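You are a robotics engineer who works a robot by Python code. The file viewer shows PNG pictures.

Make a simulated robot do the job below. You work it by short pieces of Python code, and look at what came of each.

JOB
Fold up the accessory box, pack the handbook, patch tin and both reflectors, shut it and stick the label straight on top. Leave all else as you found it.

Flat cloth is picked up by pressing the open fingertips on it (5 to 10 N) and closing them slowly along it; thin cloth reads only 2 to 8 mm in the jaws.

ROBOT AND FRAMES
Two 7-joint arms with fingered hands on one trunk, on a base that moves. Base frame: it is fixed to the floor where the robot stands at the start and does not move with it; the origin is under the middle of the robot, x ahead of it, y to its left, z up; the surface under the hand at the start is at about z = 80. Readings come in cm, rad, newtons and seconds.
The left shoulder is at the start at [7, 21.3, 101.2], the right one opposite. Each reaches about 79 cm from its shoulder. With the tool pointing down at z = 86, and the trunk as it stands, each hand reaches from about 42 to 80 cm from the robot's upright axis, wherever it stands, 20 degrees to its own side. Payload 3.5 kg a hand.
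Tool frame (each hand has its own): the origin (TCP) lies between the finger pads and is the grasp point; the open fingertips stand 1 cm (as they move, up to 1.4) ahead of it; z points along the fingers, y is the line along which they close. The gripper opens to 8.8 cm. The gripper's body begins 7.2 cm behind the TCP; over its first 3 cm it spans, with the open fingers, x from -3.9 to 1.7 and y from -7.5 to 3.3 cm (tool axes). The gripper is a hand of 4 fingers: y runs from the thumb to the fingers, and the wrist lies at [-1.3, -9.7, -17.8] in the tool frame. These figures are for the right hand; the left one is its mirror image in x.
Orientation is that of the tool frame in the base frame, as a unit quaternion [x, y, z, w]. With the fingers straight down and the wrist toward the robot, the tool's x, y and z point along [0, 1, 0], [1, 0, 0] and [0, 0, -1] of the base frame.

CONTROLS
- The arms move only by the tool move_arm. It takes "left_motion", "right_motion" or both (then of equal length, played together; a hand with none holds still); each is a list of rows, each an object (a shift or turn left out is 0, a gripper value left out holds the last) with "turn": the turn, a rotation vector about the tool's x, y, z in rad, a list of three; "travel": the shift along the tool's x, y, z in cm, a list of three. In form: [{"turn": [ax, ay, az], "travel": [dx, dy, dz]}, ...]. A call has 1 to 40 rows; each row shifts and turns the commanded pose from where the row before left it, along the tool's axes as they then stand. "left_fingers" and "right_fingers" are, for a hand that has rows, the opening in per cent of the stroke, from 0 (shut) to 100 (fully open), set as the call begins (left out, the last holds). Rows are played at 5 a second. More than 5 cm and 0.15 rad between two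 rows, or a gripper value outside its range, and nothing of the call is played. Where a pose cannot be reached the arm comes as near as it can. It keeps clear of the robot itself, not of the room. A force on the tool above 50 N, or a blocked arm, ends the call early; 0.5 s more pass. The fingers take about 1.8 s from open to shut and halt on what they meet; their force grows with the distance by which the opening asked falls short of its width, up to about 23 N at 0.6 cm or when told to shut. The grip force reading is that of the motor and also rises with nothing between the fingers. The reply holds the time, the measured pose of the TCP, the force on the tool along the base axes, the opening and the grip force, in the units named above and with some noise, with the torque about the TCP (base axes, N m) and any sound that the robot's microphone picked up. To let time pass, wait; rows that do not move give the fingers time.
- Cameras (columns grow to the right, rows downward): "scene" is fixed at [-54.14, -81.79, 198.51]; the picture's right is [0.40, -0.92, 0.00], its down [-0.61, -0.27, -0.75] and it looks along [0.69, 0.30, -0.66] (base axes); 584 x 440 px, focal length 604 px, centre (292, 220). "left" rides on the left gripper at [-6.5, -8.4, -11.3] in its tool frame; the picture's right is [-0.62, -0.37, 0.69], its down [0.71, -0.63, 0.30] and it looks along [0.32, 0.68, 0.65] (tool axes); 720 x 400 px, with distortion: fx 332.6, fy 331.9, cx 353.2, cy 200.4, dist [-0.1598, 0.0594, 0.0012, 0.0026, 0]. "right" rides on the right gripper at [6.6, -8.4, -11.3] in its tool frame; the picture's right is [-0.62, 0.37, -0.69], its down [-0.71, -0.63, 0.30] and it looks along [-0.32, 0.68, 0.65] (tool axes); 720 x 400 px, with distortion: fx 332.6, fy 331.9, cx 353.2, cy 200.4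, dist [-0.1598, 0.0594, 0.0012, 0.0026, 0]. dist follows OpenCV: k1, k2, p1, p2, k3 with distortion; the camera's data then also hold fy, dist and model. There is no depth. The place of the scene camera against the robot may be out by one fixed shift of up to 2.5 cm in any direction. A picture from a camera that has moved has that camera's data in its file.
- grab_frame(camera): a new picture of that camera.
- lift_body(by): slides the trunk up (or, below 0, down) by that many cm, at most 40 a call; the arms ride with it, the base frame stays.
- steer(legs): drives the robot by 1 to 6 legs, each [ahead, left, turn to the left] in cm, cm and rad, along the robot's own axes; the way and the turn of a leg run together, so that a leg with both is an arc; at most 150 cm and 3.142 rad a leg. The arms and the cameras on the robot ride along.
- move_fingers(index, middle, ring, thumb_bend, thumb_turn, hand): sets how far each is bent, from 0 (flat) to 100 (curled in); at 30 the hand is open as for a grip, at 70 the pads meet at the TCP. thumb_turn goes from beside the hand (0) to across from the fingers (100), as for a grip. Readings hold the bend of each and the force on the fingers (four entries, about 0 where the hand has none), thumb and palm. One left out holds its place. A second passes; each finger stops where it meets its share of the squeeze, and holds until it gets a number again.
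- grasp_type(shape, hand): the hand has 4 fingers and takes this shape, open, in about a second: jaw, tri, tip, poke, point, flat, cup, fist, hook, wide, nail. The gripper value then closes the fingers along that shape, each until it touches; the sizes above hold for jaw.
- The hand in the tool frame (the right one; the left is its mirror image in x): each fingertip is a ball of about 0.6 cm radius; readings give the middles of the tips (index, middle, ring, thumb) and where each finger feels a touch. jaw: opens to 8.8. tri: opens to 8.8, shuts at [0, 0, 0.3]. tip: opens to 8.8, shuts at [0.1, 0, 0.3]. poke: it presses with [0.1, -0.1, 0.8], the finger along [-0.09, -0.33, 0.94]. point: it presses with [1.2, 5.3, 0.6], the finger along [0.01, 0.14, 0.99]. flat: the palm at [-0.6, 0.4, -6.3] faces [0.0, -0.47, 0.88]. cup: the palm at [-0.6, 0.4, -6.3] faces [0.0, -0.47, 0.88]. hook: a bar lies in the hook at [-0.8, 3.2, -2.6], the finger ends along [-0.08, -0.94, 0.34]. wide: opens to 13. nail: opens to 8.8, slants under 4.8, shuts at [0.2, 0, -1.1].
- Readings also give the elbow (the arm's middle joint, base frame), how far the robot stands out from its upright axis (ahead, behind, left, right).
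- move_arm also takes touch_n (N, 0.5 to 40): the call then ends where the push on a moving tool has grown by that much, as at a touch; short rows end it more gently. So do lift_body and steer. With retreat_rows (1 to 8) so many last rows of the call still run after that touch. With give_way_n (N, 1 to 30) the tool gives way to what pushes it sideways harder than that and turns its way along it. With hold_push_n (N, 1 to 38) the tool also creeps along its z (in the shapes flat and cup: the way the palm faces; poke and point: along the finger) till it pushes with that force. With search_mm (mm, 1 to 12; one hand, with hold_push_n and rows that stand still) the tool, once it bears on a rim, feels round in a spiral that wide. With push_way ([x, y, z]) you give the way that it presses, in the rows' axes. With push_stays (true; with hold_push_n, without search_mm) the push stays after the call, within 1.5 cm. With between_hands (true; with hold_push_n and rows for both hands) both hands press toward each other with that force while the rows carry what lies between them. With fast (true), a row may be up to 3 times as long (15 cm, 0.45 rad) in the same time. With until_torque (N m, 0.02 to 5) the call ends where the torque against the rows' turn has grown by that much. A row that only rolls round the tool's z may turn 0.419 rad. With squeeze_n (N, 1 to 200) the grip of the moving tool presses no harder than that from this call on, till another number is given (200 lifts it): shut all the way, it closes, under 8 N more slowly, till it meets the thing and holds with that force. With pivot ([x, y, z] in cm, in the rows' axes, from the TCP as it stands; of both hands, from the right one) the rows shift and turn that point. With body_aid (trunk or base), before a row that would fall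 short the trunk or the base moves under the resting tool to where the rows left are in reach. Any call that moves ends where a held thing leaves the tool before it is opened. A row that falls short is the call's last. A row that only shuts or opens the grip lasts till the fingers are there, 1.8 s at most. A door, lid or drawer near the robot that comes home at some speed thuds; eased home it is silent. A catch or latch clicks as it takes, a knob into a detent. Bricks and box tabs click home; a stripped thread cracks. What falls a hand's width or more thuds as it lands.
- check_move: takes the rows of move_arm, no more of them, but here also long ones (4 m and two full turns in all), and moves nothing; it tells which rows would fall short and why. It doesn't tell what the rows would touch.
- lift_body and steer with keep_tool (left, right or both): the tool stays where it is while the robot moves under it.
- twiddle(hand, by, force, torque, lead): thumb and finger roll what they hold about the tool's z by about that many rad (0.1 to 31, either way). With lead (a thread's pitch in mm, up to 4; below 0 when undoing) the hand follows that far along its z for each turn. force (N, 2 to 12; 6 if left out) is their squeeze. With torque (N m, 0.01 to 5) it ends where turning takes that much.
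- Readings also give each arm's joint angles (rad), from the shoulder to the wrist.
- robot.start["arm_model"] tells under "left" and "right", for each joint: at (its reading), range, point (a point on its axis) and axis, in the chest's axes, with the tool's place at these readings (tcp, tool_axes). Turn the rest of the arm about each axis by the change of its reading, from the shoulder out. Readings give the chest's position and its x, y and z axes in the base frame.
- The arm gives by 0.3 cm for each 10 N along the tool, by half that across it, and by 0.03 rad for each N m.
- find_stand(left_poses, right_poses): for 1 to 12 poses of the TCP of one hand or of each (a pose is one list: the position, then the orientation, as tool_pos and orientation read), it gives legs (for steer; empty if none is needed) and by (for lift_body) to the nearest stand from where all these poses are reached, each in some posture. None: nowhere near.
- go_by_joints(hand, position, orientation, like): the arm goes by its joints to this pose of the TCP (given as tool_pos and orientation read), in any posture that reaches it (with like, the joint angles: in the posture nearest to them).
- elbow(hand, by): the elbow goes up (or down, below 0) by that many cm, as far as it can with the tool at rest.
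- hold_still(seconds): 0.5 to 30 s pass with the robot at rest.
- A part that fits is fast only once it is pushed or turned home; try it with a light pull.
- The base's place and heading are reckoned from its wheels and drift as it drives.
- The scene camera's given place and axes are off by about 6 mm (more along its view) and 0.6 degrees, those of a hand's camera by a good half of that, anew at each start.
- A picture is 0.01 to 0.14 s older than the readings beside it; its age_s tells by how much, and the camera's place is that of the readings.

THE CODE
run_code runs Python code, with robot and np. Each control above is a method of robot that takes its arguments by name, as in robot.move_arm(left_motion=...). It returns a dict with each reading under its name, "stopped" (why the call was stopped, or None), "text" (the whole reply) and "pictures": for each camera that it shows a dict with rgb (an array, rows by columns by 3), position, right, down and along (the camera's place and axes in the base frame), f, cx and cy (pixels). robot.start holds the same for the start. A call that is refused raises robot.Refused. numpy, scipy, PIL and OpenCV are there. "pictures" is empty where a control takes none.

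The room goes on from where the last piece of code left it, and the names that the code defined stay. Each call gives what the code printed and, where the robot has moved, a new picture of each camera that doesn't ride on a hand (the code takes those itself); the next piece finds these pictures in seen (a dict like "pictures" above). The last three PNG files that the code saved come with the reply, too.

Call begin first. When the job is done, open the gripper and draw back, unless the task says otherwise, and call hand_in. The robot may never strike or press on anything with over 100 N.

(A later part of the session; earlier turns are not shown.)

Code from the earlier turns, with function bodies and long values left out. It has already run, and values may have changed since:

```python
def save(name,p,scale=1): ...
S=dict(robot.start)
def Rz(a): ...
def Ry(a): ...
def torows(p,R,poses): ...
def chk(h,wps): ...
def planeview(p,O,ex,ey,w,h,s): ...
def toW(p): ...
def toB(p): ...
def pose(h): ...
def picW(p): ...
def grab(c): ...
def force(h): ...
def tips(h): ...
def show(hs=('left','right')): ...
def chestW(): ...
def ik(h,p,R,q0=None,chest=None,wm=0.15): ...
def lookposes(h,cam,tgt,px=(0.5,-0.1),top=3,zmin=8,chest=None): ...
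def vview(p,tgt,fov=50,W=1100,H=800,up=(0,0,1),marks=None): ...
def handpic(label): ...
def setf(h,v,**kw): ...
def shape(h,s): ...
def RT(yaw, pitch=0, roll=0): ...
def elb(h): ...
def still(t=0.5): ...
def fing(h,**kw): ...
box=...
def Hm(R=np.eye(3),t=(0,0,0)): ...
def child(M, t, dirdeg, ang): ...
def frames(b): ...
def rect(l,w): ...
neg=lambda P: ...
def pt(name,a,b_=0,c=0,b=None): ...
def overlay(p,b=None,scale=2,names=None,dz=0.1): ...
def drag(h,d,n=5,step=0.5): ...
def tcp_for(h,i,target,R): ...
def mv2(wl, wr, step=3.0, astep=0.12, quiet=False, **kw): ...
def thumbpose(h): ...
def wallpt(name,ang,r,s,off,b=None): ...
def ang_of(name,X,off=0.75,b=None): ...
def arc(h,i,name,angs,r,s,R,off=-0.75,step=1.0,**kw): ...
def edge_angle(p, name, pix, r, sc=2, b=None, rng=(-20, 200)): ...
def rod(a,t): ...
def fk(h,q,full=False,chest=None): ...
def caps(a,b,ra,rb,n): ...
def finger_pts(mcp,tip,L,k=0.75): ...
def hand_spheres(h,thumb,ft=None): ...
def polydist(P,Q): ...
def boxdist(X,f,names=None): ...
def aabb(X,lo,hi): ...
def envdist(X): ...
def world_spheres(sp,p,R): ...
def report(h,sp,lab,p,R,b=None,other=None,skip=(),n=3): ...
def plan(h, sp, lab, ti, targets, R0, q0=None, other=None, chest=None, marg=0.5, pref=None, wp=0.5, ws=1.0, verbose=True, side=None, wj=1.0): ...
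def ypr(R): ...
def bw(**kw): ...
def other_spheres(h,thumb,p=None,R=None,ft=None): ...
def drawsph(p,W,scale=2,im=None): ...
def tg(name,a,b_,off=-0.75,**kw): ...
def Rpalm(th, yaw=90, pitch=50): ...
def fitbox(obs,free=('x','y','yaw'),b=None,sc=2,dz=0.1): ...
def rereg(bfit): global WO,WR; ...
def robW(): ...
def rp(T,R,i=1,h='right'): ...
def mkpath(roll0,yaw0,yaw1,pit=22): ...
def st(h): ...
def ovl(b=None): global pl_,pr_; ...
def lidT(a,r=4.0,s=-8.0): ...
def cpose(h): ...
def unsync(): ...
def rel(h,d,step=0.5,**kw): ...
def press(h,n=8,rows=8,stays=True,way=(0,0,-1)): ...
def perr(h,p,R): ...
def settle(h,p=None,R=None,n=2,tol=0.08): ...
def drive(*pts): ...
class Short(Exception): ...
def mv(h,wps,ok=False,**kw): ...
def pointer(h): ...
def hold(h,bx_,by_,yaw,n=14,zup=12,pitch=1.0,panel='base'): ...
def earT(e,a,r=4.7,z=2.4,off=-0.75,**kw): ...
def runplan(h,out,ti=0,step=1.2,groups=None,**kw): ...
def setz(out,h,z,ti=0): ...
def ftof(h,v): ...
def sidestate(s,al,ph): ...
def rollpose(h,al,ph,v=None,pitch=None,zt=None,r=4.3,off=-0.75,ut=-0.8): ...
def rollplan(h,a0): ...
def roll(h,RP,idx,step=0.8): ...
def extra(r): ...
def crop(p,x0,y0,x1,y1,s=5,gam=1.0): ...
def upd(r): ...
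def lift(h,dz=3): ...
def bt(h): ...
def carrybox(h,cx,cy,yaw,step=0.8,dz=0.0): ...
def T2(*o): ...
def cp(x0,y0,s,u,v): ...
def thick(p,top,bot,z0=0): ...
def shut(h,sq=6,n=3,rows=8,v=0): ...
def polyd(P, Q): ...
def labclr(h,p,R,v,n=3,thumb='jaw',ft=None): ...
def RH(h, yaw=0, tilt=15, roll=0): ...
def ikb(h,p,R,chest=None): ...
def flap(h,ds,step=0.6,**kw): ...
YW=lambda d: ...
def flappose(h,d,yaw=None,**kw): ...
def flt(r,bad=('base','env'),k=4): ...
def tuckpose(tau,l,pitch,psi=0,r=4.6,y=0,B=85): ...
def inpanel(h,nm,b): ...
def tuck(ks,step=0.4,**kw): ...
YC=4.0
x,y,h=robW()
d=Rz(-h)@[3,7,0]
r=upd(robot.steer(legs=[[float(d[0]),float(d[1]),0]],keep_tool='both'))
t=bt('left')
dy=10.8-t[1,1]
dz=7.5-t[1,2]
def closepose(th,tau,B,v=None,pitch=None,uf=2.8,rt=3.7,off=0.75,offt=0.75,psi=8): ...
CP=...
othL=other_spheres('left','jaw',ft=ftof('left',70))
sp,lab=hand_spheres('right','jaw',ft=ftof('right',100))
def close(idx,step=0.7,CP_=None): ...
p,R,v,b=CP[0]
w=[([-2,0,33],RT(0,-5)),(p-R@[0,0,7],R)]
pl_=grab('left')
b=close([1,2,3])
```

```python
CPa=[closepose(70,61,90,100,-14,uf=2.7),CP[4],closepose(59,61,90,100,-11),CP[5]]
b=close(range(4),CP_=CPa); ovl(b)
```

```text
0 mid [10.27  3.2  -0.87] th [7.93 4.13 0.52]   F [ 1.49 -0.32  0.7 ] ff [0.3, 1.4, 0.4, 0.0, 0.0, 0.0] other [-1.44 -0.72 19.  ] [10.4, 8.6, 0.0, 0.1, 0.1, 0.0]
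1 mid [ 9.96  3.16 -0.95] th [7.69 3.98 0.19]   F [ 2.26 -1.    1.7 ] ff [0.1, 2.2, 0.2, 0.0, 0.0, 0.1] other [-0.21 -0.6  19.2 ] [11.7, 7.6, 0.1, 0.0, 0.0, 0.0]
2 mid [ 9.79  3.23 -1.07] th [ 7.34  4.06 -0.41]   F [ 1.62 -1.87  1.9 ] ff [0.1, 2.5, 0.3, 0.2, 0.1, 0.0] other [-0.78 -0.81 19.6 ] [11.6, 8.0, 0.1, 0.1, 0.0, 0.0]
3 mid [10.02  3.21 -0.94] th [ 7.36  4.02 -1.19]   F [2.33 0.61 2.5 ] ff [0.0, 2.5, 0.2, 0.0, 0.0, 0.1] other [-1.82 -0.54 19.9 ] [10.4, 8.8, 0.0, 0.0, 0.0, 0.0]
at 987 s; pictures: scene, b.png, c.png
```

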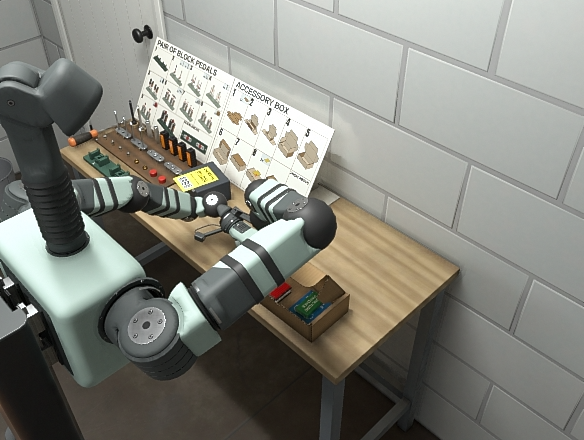

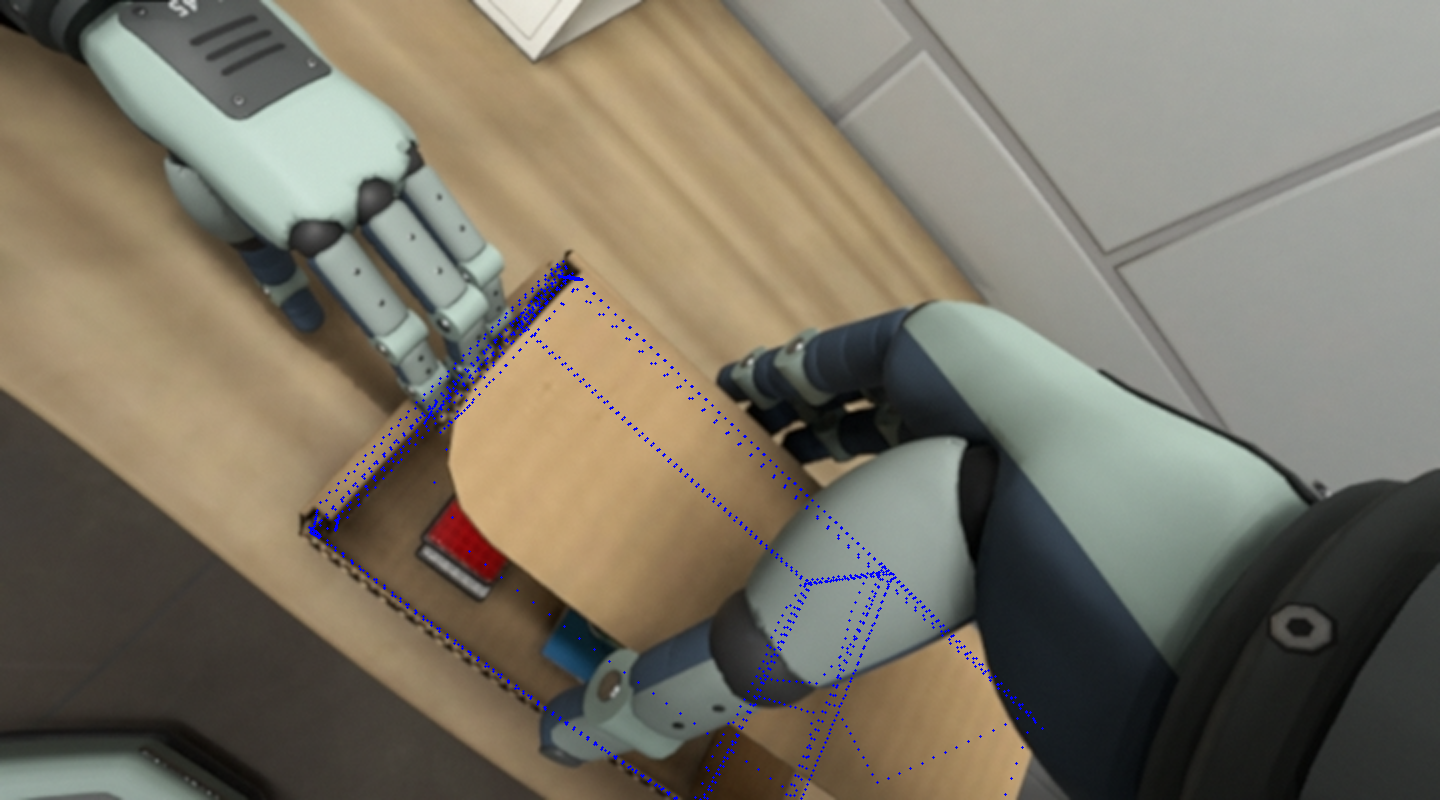

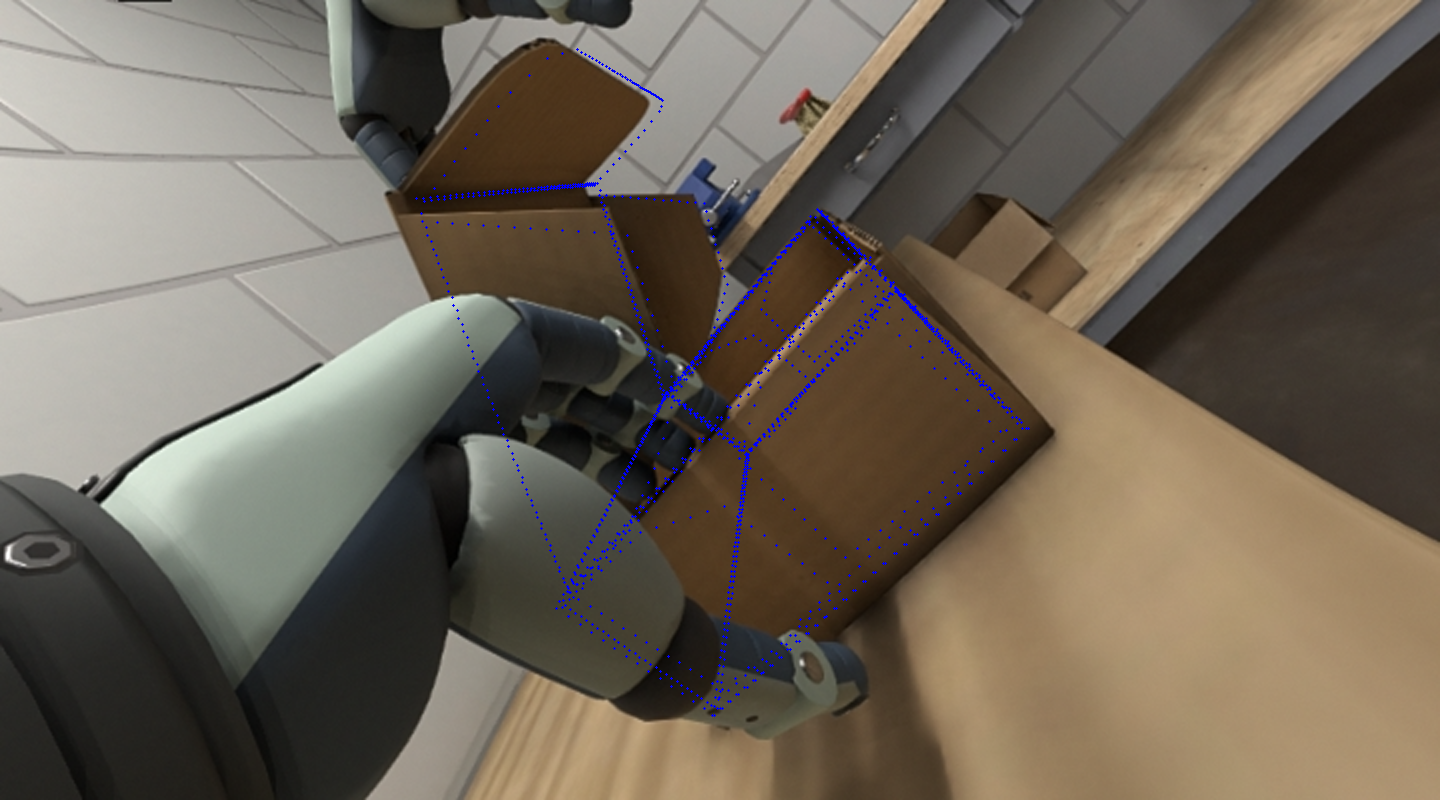

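```python
CPa=[closepose(50,61,90,100,-10),CP[6],closepose(45,61,90,78,-10.5),CP[7]]
b=close(range(4),CP_=CPa); ovl(b)
```

```text
0 mid [ 9.92  3.21 -0.94] th [ 7.08  4.03 -1.74]   F [1.8  0.32 1.7 ] ff [0.1, 2.5, 0.1, 0.1, 0.0, 0.0] other [-0.5  -0.39 18.6 ] [11.0, 8.2, 0.0, 0.0, 0.0, 0.0]
1 mid [10.12  3.23 -1.  ] th [ 6.47  4.08 -2.27]   F [ 2.98 -0.32 -0.3 ] ff [0.1, 2.2, 0.1, 0.0, 0.0, 0.0] other [-0.75 -0.58 19.5 ] [10.6, 9.0, 0.1, 0.0, 0.1, 0.1]
2 mid [ 9.77  3.11 -1.06] th [ 5.03  3.89 -1.62]   F [ 2.78 -0.07  1.1 ] ff [1.3, 0.4, 0.6, 0.1, 0.0, 0.1] other [-1.37  0.58 18.9 ] [11.3, 8.3, 0.0, 0.0, 0.0, 0.0]
3 mid [ 9.32  3.1  -1.49] th [ 3.53  3.93 -1.19]   F [-0.23  0.34  2.3 ] ff [1.2, 0.3, 0.1, 0.0, 1.1, 0.0] other [-0.12 -0.26 17.4 ] [10.5, 7.8, 0.0, 0.1, 0.1, 0.0]
at 990 s; pictures: scene, b.png, c.png
```

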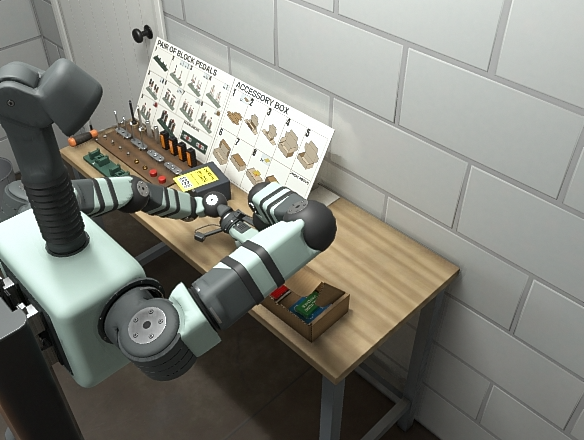

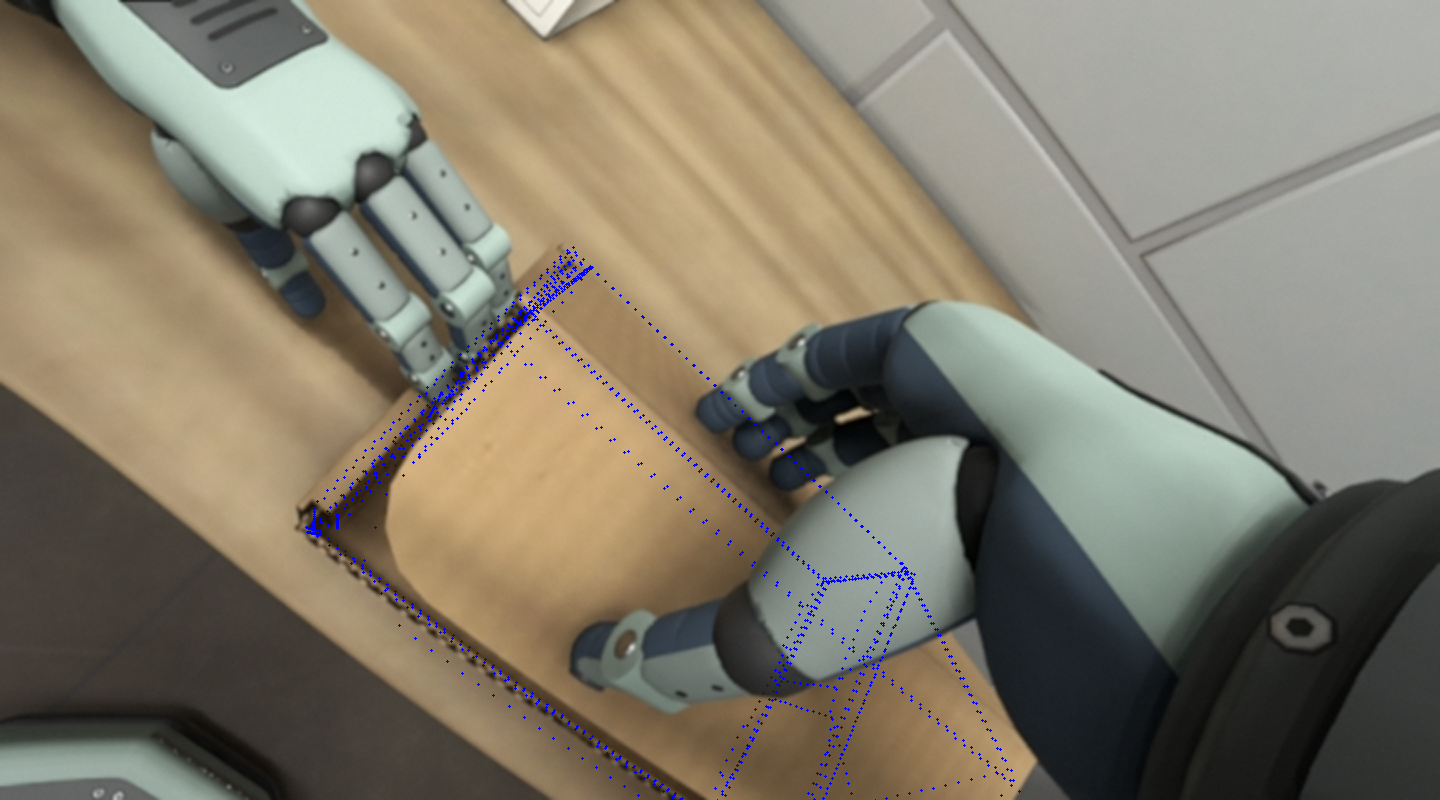

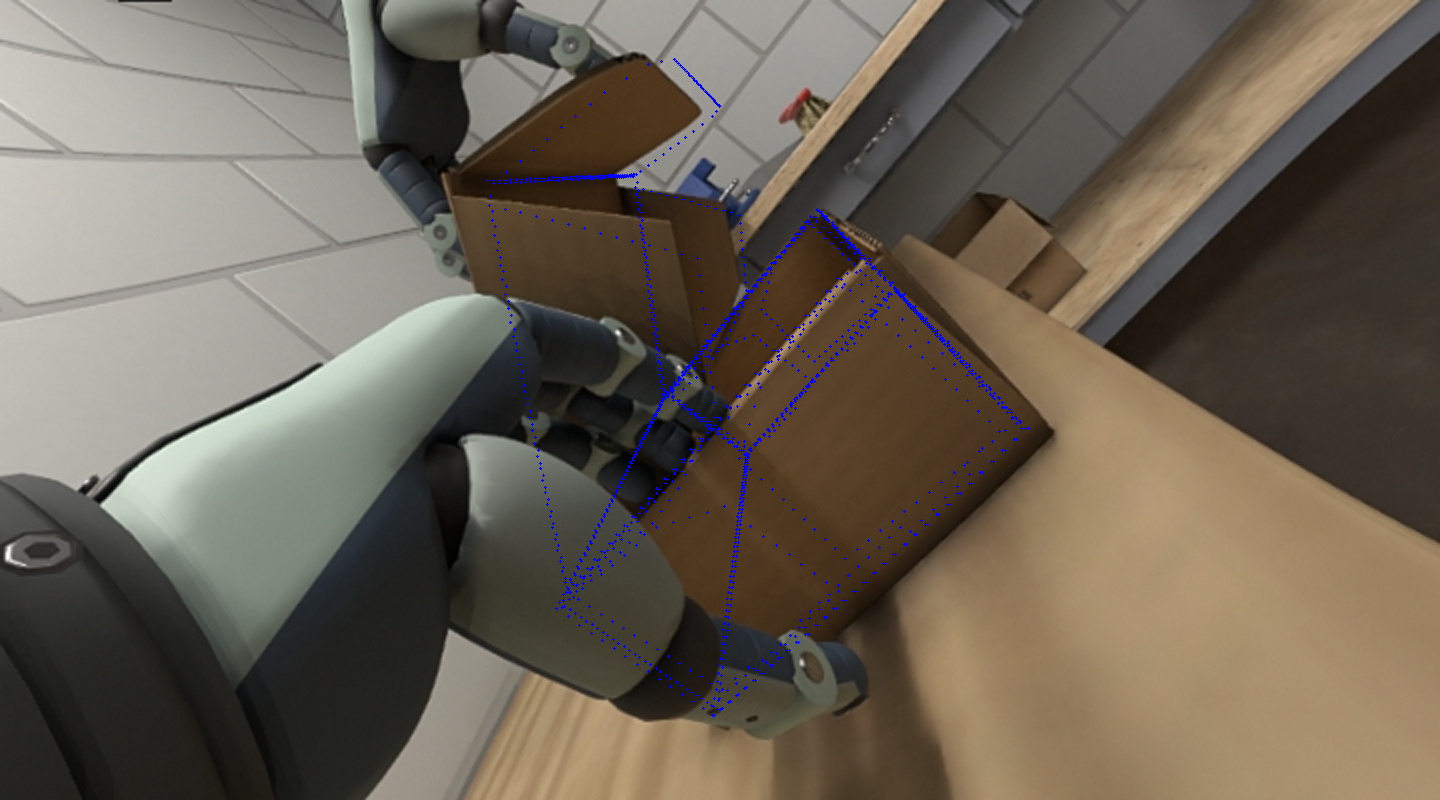

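```python
print(S['right_width'],S['right_fingertips'],CP[7][2],ftof('right',CP[7][2]))
for i in range(2):
    still(0.7); print(S['right_width'],S['right_fingertips'],S['right_bend']); st('right')
print(inpanel('right','lid',b).round(2),inpanel('right','T',b)[3].round(2)); print(pose('right')[0],CP[7][0])
```

```text
6.73 [[0.48, 3.85, 0.36], [-0.9, 4.08, 0.29], [-2.32, 3.94, -0.05], [-0.04, -3.45, 0.28]] 59.924377993095746 [[ 0.56  3.19  0.42]
 [-0.87  3.17  0.36]
 [-2.4   3.31  0.  ]
 [-0.01 -3.3   0.31]]
5.86 [[0.41, 3.58, 0.4], [-0.88, 3.85, 0.31], [-2.39, 3.73, 0.03], [0.02, -3.14, 0.3]] [43.0, 40.0, 42.0, 46.0, 99.0]
   F [0.9  0.74 1.5 ] ff [1.2, 0.6, 0.3, 0.0, 1.1, 0.0] other [-0.42 -1.21 18.1 ] [10.7, 8.4, 0.1, 0.0, 0.1, 0.0]
4.8 [[0.51, 3.03, 0.47], [-0.89, 3.43, 0.32], [-2.31, 3.41, -0.01], [-0.04, -2.72, 0.35]] [48.0, 44.0, 45.0, 48.0, 100.0]
   F [ 0.58 -0.43  0.9 ] ff [0.9, 1.3, 0.0, 0.0, 1.1, 0.0] other [-1.07 -0.27 18.5 ] [11.6, 8.0, 0.1, 0.1, 0.1, 0.1]
[[10.17  4.48 -0.92]
 [ 9.81  3.08 -1.11]
 [ 9.9   1.63 -1.22]
 [15.02  3.91  2.17]] [ 2.9   3.91 -0.76]
[-7.89  2.89 15.28] [-8.11  2.9  15.26]
at 991 s; pictures: scene
```

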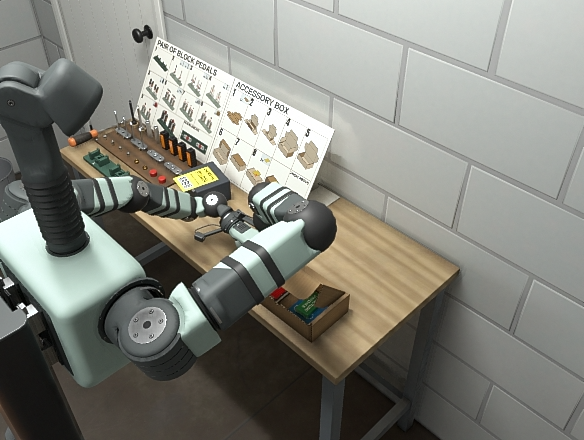

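```python
for i in range(2):
    still(0.5); print(S['right_width'],S['right_fingertips'],S['right_bend'],S.get('right_touch')); st('right')
print(inpanel('right','lid',b).round(2),inpanel('right','T',b)[3].round(2))
ovl(b)
```

```text
4.49 [[0.47, 2.83, 0.38], [-0.88, 3.16, 0.32], [-2.34, 3.15, 0.01], [-0.06, -2.58, 0.32]] [50.0, 46.0, 47.0, 50.0, 100.0] [[0.48, 2.49, 0.77], [-1.29, 3.18, 1.03], None, [0.02, -2.28, 0.69]]
   F [ 1.59 -0.6   1.1 ] ff [0.6, 1.6, 0.0, 0.0, 0.6, 0.1] other [-1.28 -0.88 19.6 ] [11.7, 8.1, 0.0, 0.1, 0.1, 0.1]
4.52 [[0.47, 2.83, 0.38], [-0.88, 3.16, 0.32], [-2.34, 3.15, 0.01], [-0.02, -2.74, 0.33]] [50.0, 46.0, 47.0, 49.0, 100.0] [[0.41, 2.54, 0.75], [-1.24, 3.14, 0.98], None, [0.04, -2.38, 0.76]]
   F [ 1.87 -0.19  0.1 ] ff [0.3, 1.1, 0.0, 0.1, 0.4, 0.0] other [-1.22 -0.75 19.2 ] [10.8, 8.7, 0.0, 0.1, 0.0, 0.0]
[[10.37  4.44 -0.87]
 [10.02  3.09 -0.95]
 [10.09  1.6  -1.05]
 [15.03  3.93  2.17]] [ 2.91  3.93 -0.77]
at 993 s; pictures: scene, b.png, c.png
```

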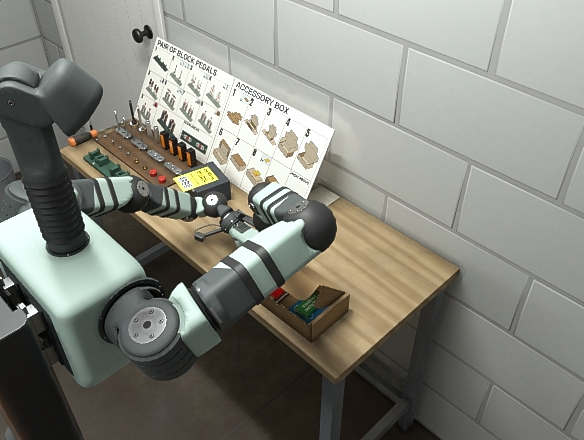

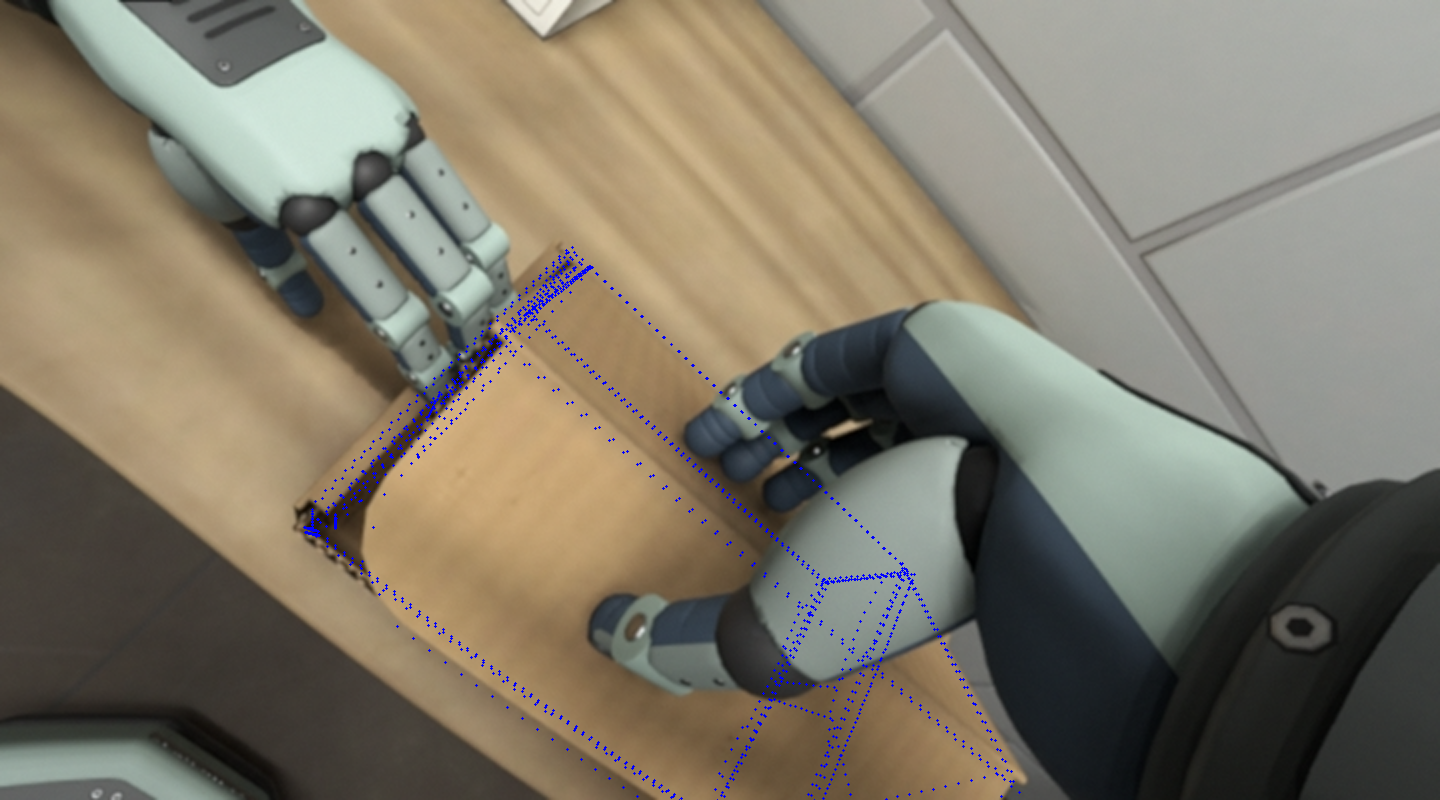

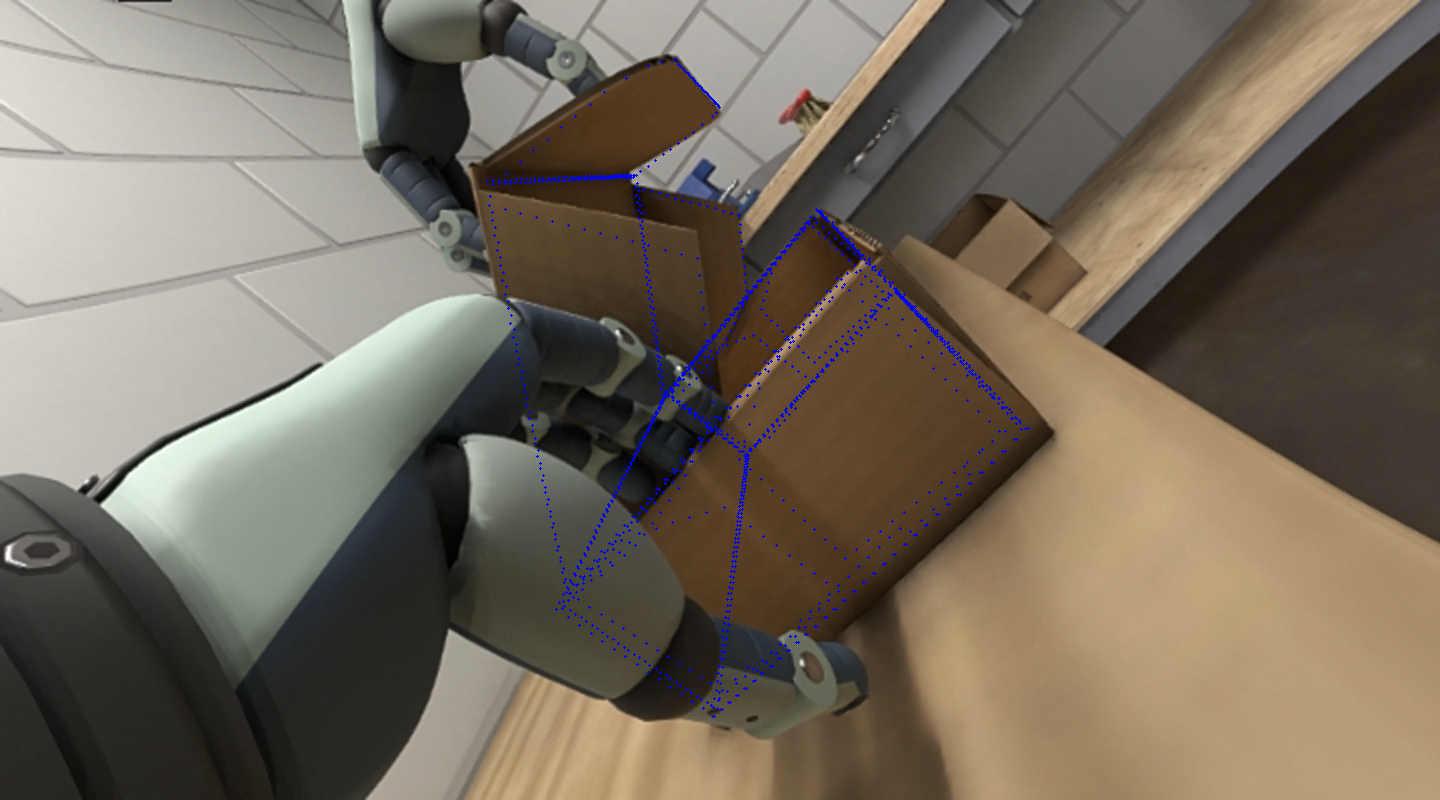

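```python
fing('right',index=48,middle=47,ring=47,thumb_bend=48); still(0.5)
print(S['right_fingertips'],S['right_bend']); st('right')
FTc=np.array(S['right_fingertips'])
from scipy.optimize import brentq
def close2(th,tau,B,rt=3.7,offt=0.78,off=0.85,psi=8,ft=None):
    ft=FTc if ft is None else ft
    b=bw(B=B,lid=180-B-th,T=tau); Tt=pt('T',rt,YC,-offt,b); Li=np.linalg.inv(frames(b)['lid'])
    def P(pit):
        R=RT(box['yaw'],pit)@Ry(psi); return Tt-R@ft[3],R
    def g(pit):
        p,R=P(pit); return (np.c_[p+ft[:3]@R.T,np.ones(3)]@Li.T)[:,2].max()+off
    pit=brentq(g,20-th,85-th); p,R=P(pit); return p,R,None,b
C2=[close2(44,61,90,rt=3.3,offt=1.1),close2(44,61,90,rt=3.8,offt=1.0),close2(43,70,89),close2(42,80,88),close2(40,90,86),close2(37,101,85),close2(31,102,85),close2(25,102,85),close2(21,102,85)]
sp,lab=hand_spheres('right','jaw',ft=FTc)
for i,(p,R,v,b) in enumerate(C2):
    print(i,np.round(p,1),'pitch %.0f'%ypr(R)[1],(np.c_[p+FTc@R.T,np.ones(4)]@np.linalg.inv(frames(b)['lid']).T)[1,:3].round(1),report('right',sp,lab,p,R,b=b,n=8))
print(pose('right')[0],ypr(pose('right')[1]))
```

```text
[[0.52, 2.99, 0.41], [-1.04, 3.23, 0.24], [-2.34, 3.15, 0.01], [-0.04, -2.85, 0.31]] [48.0, 47.0, 47.0, 49.0, 100.0]
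   F [-0.54  0.02  1.  ] ff [0.0, 0.0, 0.0, 0.1, 1.0, 0.0] other [-0.46 -0.8  18.5 ] [11.7, 7.4, 0.0, 0.1, 0.0, 0.0]
0 [-8.2  3.  15.4] pitch -11 [10.4  3.  -0.9] t0/lid 0.1 t2/lid 0.2 t1/lid 0.2 t3/T 0.3 f0/lid 1.1 f1/lid 1.2 f2/lid 1.3 th/T 1.4
1 [-8.7  3.  15.5] pitch -5 [10.9  3.  -1. ] t0/lid 0.1 t2/lid 0.2 t1/lid 0.2 t3/T 0.2 f0/lid 1.1 f1/lid 1.3 f2/lid 1.3 t0/T 1.3
2 [-8.5  3.  14.8] pitch 1 [10.5  3.  -1. ] t3/T 0.0 t0/lid 0.1 t2/lid 0.2 t1/lid 0.3 f0/lid 1.1 th/T 1.1 f2/lid 1.3 f1/lid 1.3
3 [-8.3  3.  14.2] pitch 6 [10.3  3.  -1. ] t3/T 0.0 t0/lid 0.1 t2/lid 0.2 t1/lid 0.3 f0/lid 1.1 th/T 1.2 f2/lid 1.2 f1/lid 1.3
4 [-8.   3.  13.4] pitch 11 [ 9.9  3.  -1. ] t3/T 0.0 t0/lid 0.1 t2/lid 0.2 t1/lid 0.3 f0/lid 1.0 th/T 1.2 f2/lid 1.2 f1/lid 1.3
5 [-7.8  3.  12.4] pitch 16 [ 9.3  3.  -1. ] t3/T 0.0 t0/lid 0.1 t2/lid 0.2 t1/lid 0.3 f0/lid 1.0 th/T 1.2 f2/lid 1.2 f1/lid 1.3
6 [-8.3  3.  11.3] pitch 22 [ 9.2  3.  -1. ] t3/T 0.0 t0/lid 0.1 t2/lid 0.2 t1/lid 0.3 f0/lid 1.0 th/T 1.2 f2/lid 1.2 f1/lid 1.3
7 [-8.7  3.  10.2] pitch 28 [ 9.2  3.  -1. ] t3/T 0.0 t0/lid 0.1 t2/lid 0.2 t1/lid 0.3 f0/lid 1.0 th/T 1.2 f2/lid 1.2 f1/lid 1.3
8 [-8.9  3.   9.4] pitch 32 [ 9.2  3.  -1. ] t3/T 0.0 t0/lid 0.1 t2/lid 0.2 t1/lid 0.3 th/F 0.5 t3/F 0.9 f0/lid 1.0 th/T 1.2
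[-8.03  3.02 15.35] [ -2. -11.   8.]
at 994 s; pictures: scene
```

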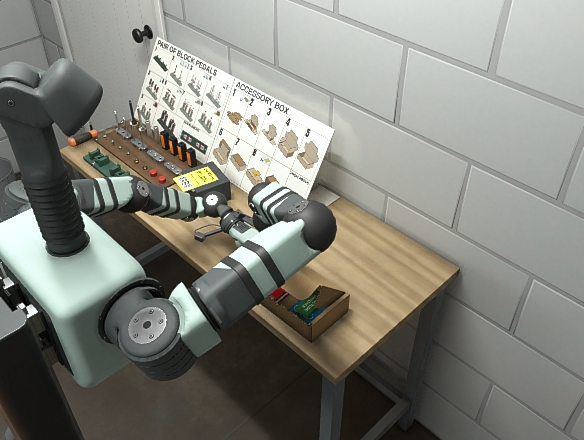

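```python
def cl2(C,step=0.4):
    for i,(p,R,v,b) in enumerate(C):
        mv('right',[(p,R)],step=step,astep=0.04,quiet=True)
        print(i,'mid',inpanel('right','lid',b)[1].round(2),'th',inpanel('right','T',b)[3].round(2),end=''); st('right')
    return b
b=cl2([close2(44,61,90,rt=3.2,offt=1.2,off=0.6),close2(44,61,90,rt=3.9,offt=1.1,off=0.6),close2(43,70,89,rt=3.8),close2(42,80,88,rt=3.8),close2(40,90,86,rt=3.8)])
ovl(b)
```

```text
0 mid [10.18  3.14 -0.62] th [ 2.96  4.14 -1.21]   F [ 0.94 -1.47  1.2 ] ff [0.0, 1.8, 0.0, 0.1, 0.0, 0.0] other [-1.58 -0.03 18.7 ] [10.9, 8.6, 0.0, 0.1, 0.0, 0.1]
1 mid [11.    3.37 -0.55] th [ 3.74  4.18 -1.11]   F [1.2  0.21 1.4 ] ff [0.1, 1.7, 0.1, 0.0, 0.0, 0.0] other [-0.26 -1.36 18.7 ] [11.0, 8.6, 0.1, 0.1, 0.0, 0.0]
2 mid [10.73  3.04 -0.98] th [ 3.81  4.12 -0.96]   F [-0.44 -0.26  1.5 ] ff [0.0, 0.0, 0.0, 0.0, 1.7, 0.0] other [-1.07 -0.27 18.4 ] [9.9, 9.0, 0.1, 0.1, 0.0, 0.0]
3 mid [10.42  3.08 -1.  ] th [ 3.76  4.17 -0.92]   F [-1.5   0.64  2.6 ] ff [0.0, 0.0, 0.0, 0.1, 1.9, 0.0] other [-0.4  -0.67 20.  ] [10.5, 8.4, 0.0, 0.0, 0.0, 0.0]
4 mid [10.09  3.13 -1.01] th [ 3.48  4.14 -0.87]   F [-2.59 -0.18  1.9 ] ff [0.1, 0.0, 0.0, 0.1, 4.0, 0.1] other [ 0.78  0.49 18.3 ] [10.2, 7.7, 0.1, 0.0, 0.2, 0.1]
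at 1001 s; pictures: scene, b.png, c.png
```

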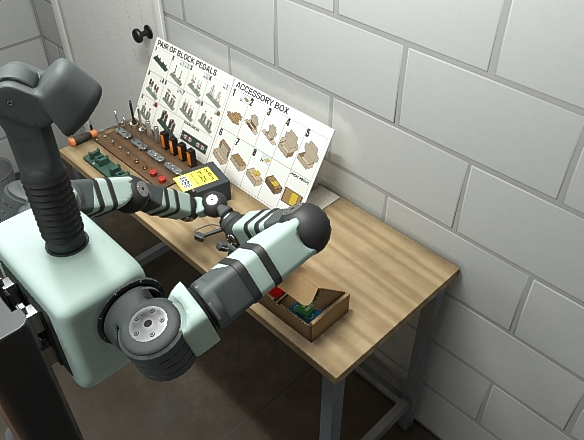

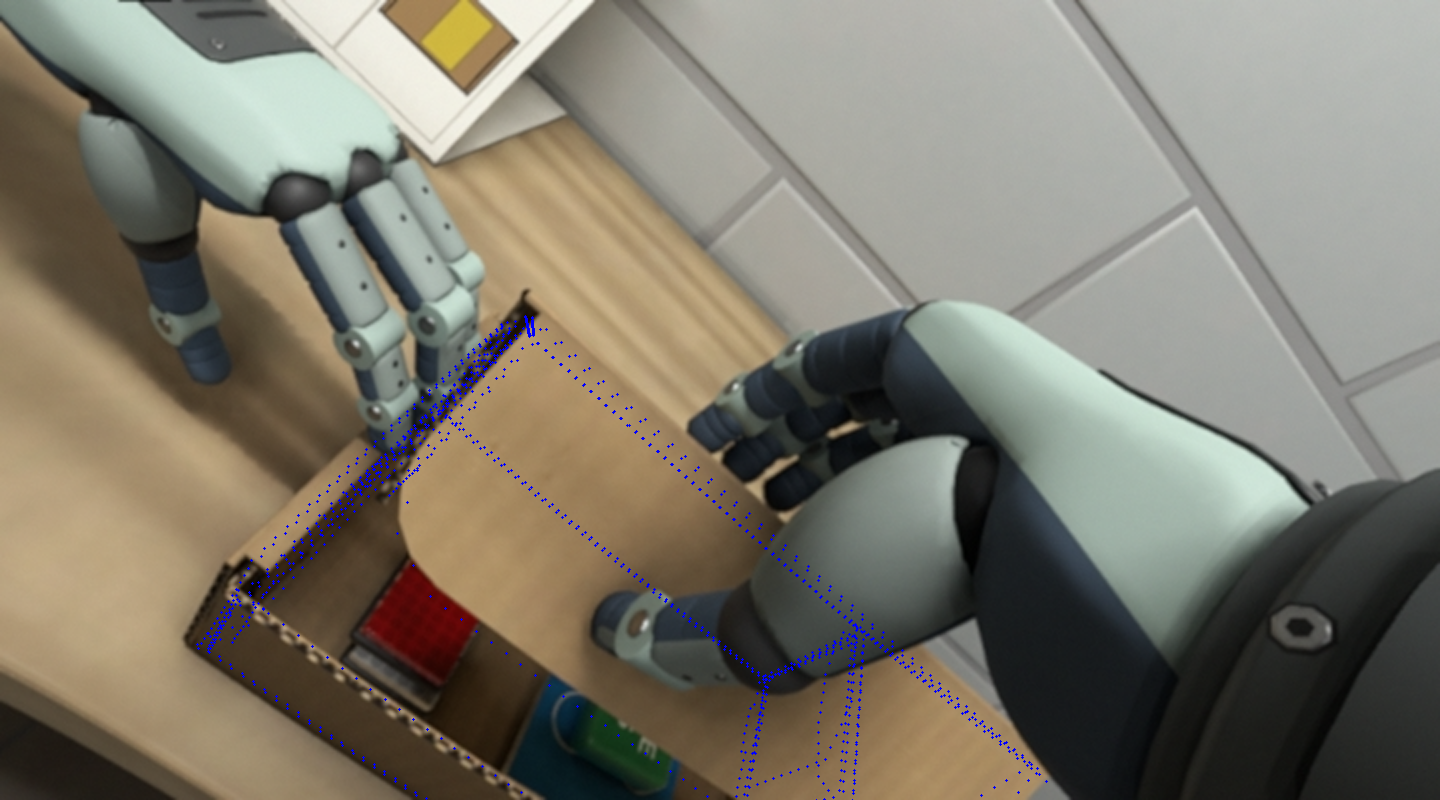

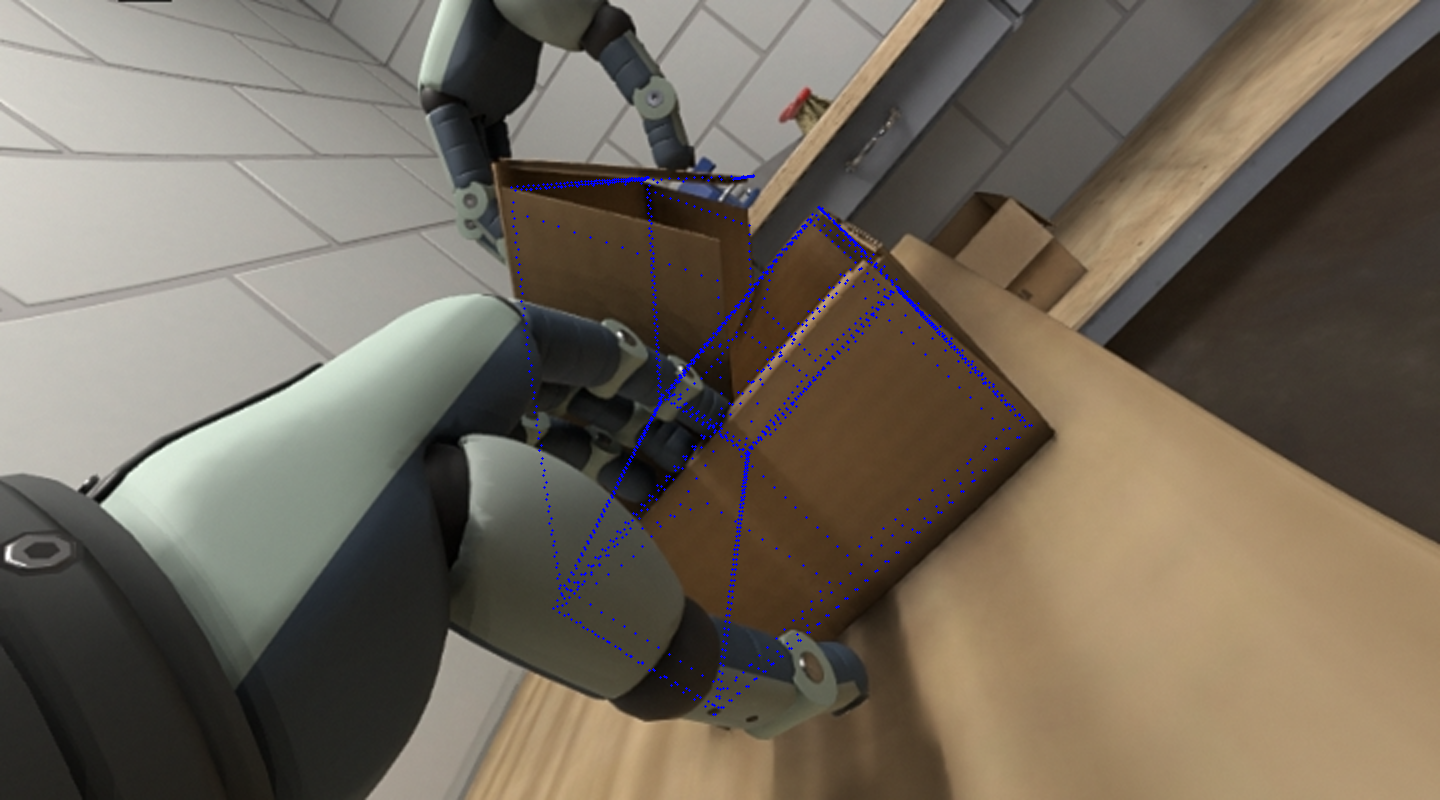

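```python
b=cl2([close2(37,100,85,rt=3.8),close2(33,101,85,rt=3.8),close2(29,101,85,rt=3.8)])
print(pt('T',5.9,0,0,b),pt('F',6.43,3,0.125,b))
ovl(b)
```

```text
0 mid [ 9.48  3.03 -0.99] th [ 3.4   4.08 -0.53]   F [-5.03 -0.19  3.7 ] ff [0.0, 0.1, 0.0, 0.1, 5.8, 0.0] other [ 1.3  -0.07 17.1 ] [10.8, 7.6, 0.0, 0.0, 0.0, 0.0]
1 mid [ 9.36  3.21 -0.98] th [ 4.    3.98 -1.07]   F [-1.68  0.25  2.6 ] ff [0.0, 0.0, 0.0, 0.0, 3.1, 0.1] other [-0.46  0.69 18.9 ] [11.1, 8.7, 0.0, 0.1, 0.0, 0.0]
2 mid [ 9.54  3.3  -0.92] th [ 3.78  4.11 -0.65]   F [-3.2   0.04  1.7 ] ff [0.8, 0.3, 0.1, 0.0, 3.3, 0.0] other [ 0.28  0.1  19.5 ] [11.0, 10.1, 0.0, 0.1, 0.0, 0.0]
[-11.03  -0.92   7.22] [-12.52  -3.88   6.56]
at 1004 s; pictures: scene, b.png, c.png
```

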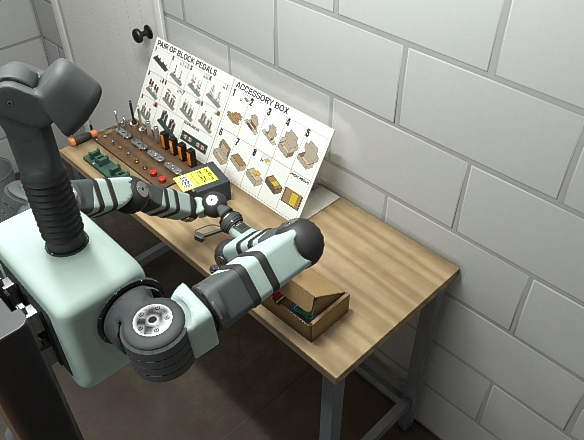

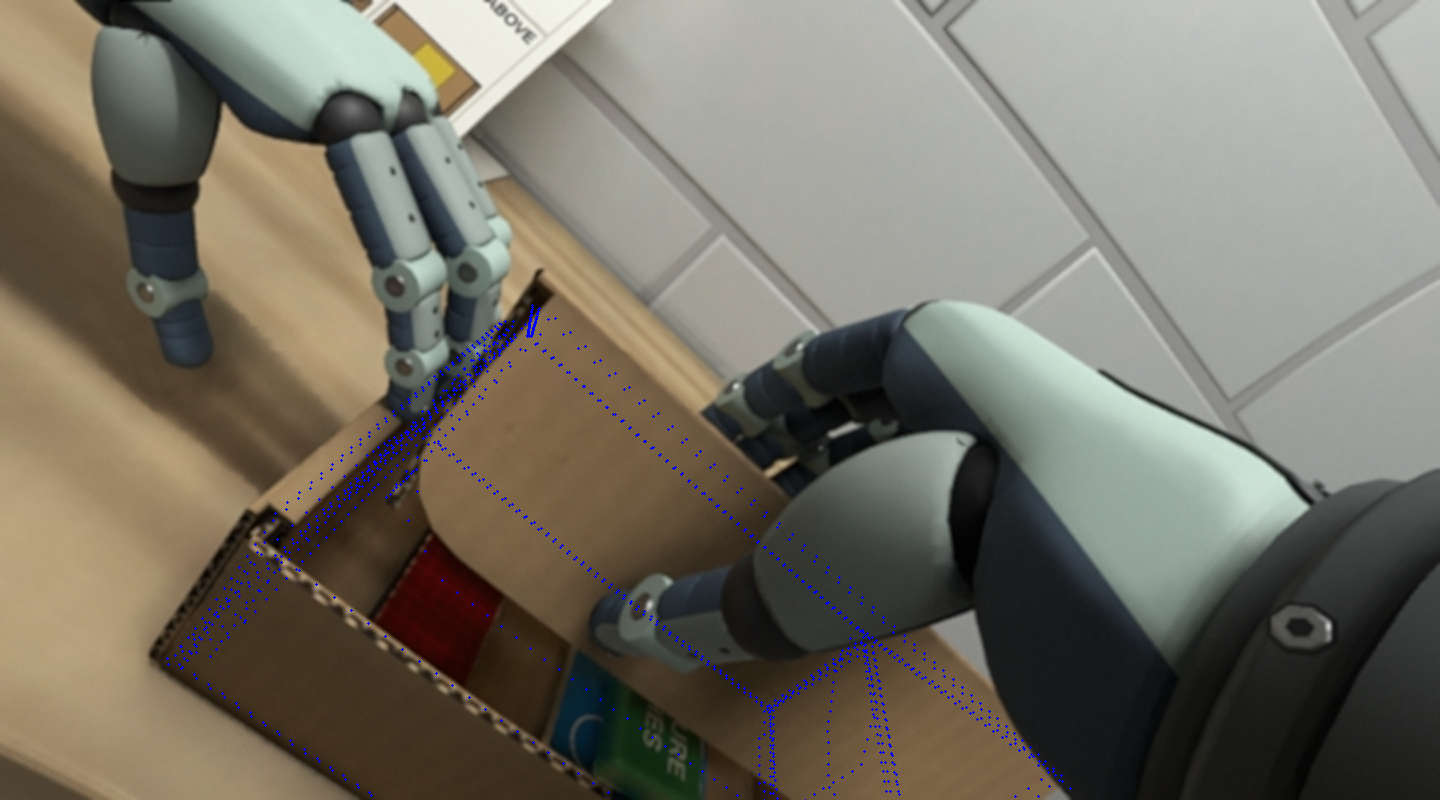

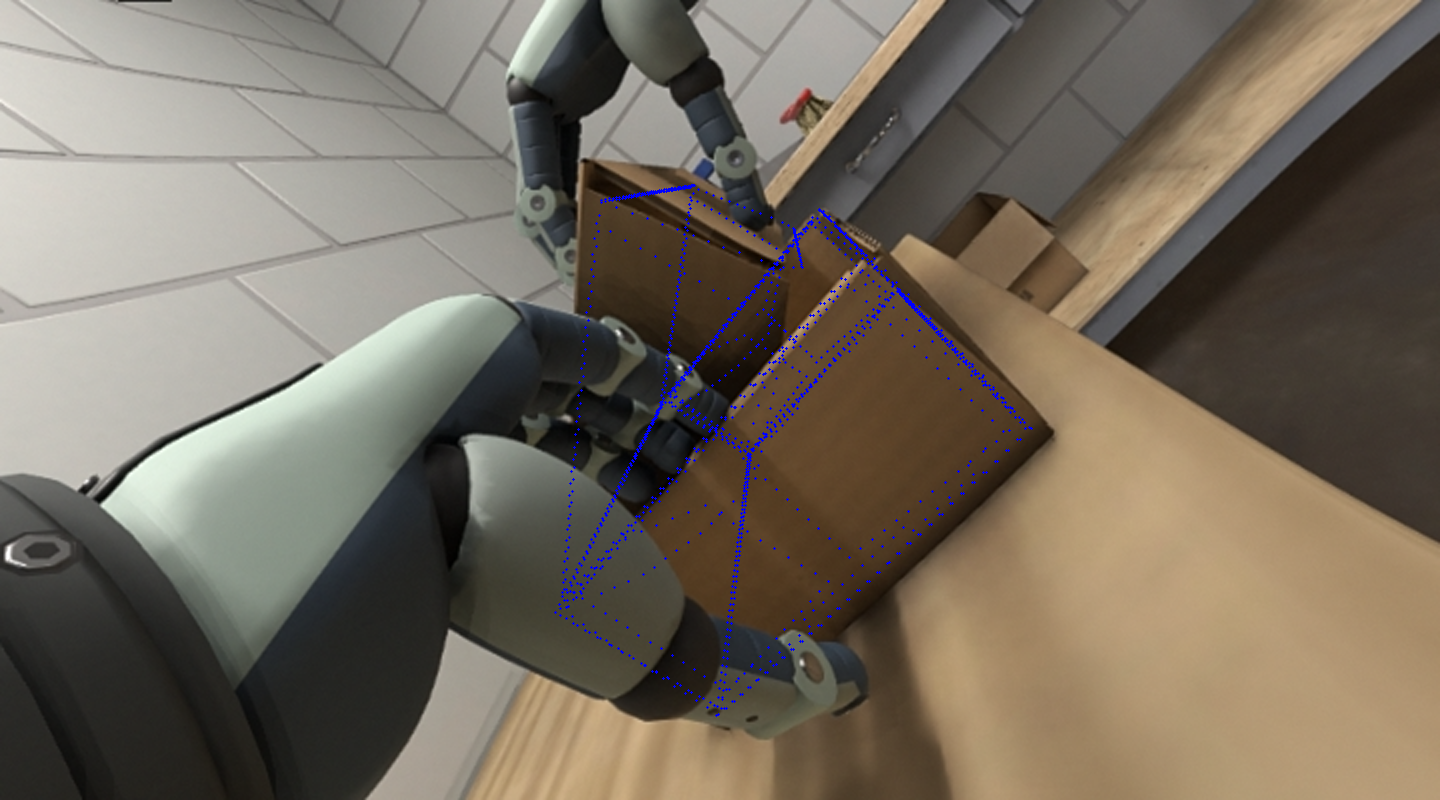

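```python
b=cl2([close2(26,99,85,rt=3.5,off=0.6),close2(23,98,85,rt=3.4,off=0.55),close2(20,97,85,rt=3.2,off=0.55)])
print(S.get('right_touch'),pt('T',5.9,0,0,b))
ovl(b)
```

```text
0 mid [ 8.93  2.96 -0.97] th [ 3.34  3.93 -0.55]   F [-1.58  1.46  3.7 ] ff [1.7, 2.5, 0.1, 0.0, 3.4, 0.0] other [-0.22 -0.29 18.9 ] [11.5, 9.1, 0.0, 0.1, 0.1, 0.0]
1 mid [ 8.89  3.27 -0.86] th [ 3.2   4.03 -0.53]   F [1.19 0.84 3.8 ] ff [3.8, 3.6, 0.3, 0.1, 3.7, 0.0] other [-0.26  0.12 18.6 ] [10.9, 12.4, 0.1, 0.0, 0.0, 0.0]
2 mid [ 8.83  3.14 -0.88] th [ 2.98  4.05 -0.52]   F [0.66 0.23 6.1 ] ff [3.7, 4.7, 0.1, 0.0, 3.4, 0.0] other [-0.93  0.84 19.6 ] [9.7, 16.3, 0.1, 0.1, 0.1, 0.1]
[[0.26, 2.5, 0.63], [-1.39, 3.02, 0.9], None, [-0.09, -2.24, 0.71]] [-11.37  -0.91   5.24]
at 1007 s; pictures: scene, b.png, c.png
```

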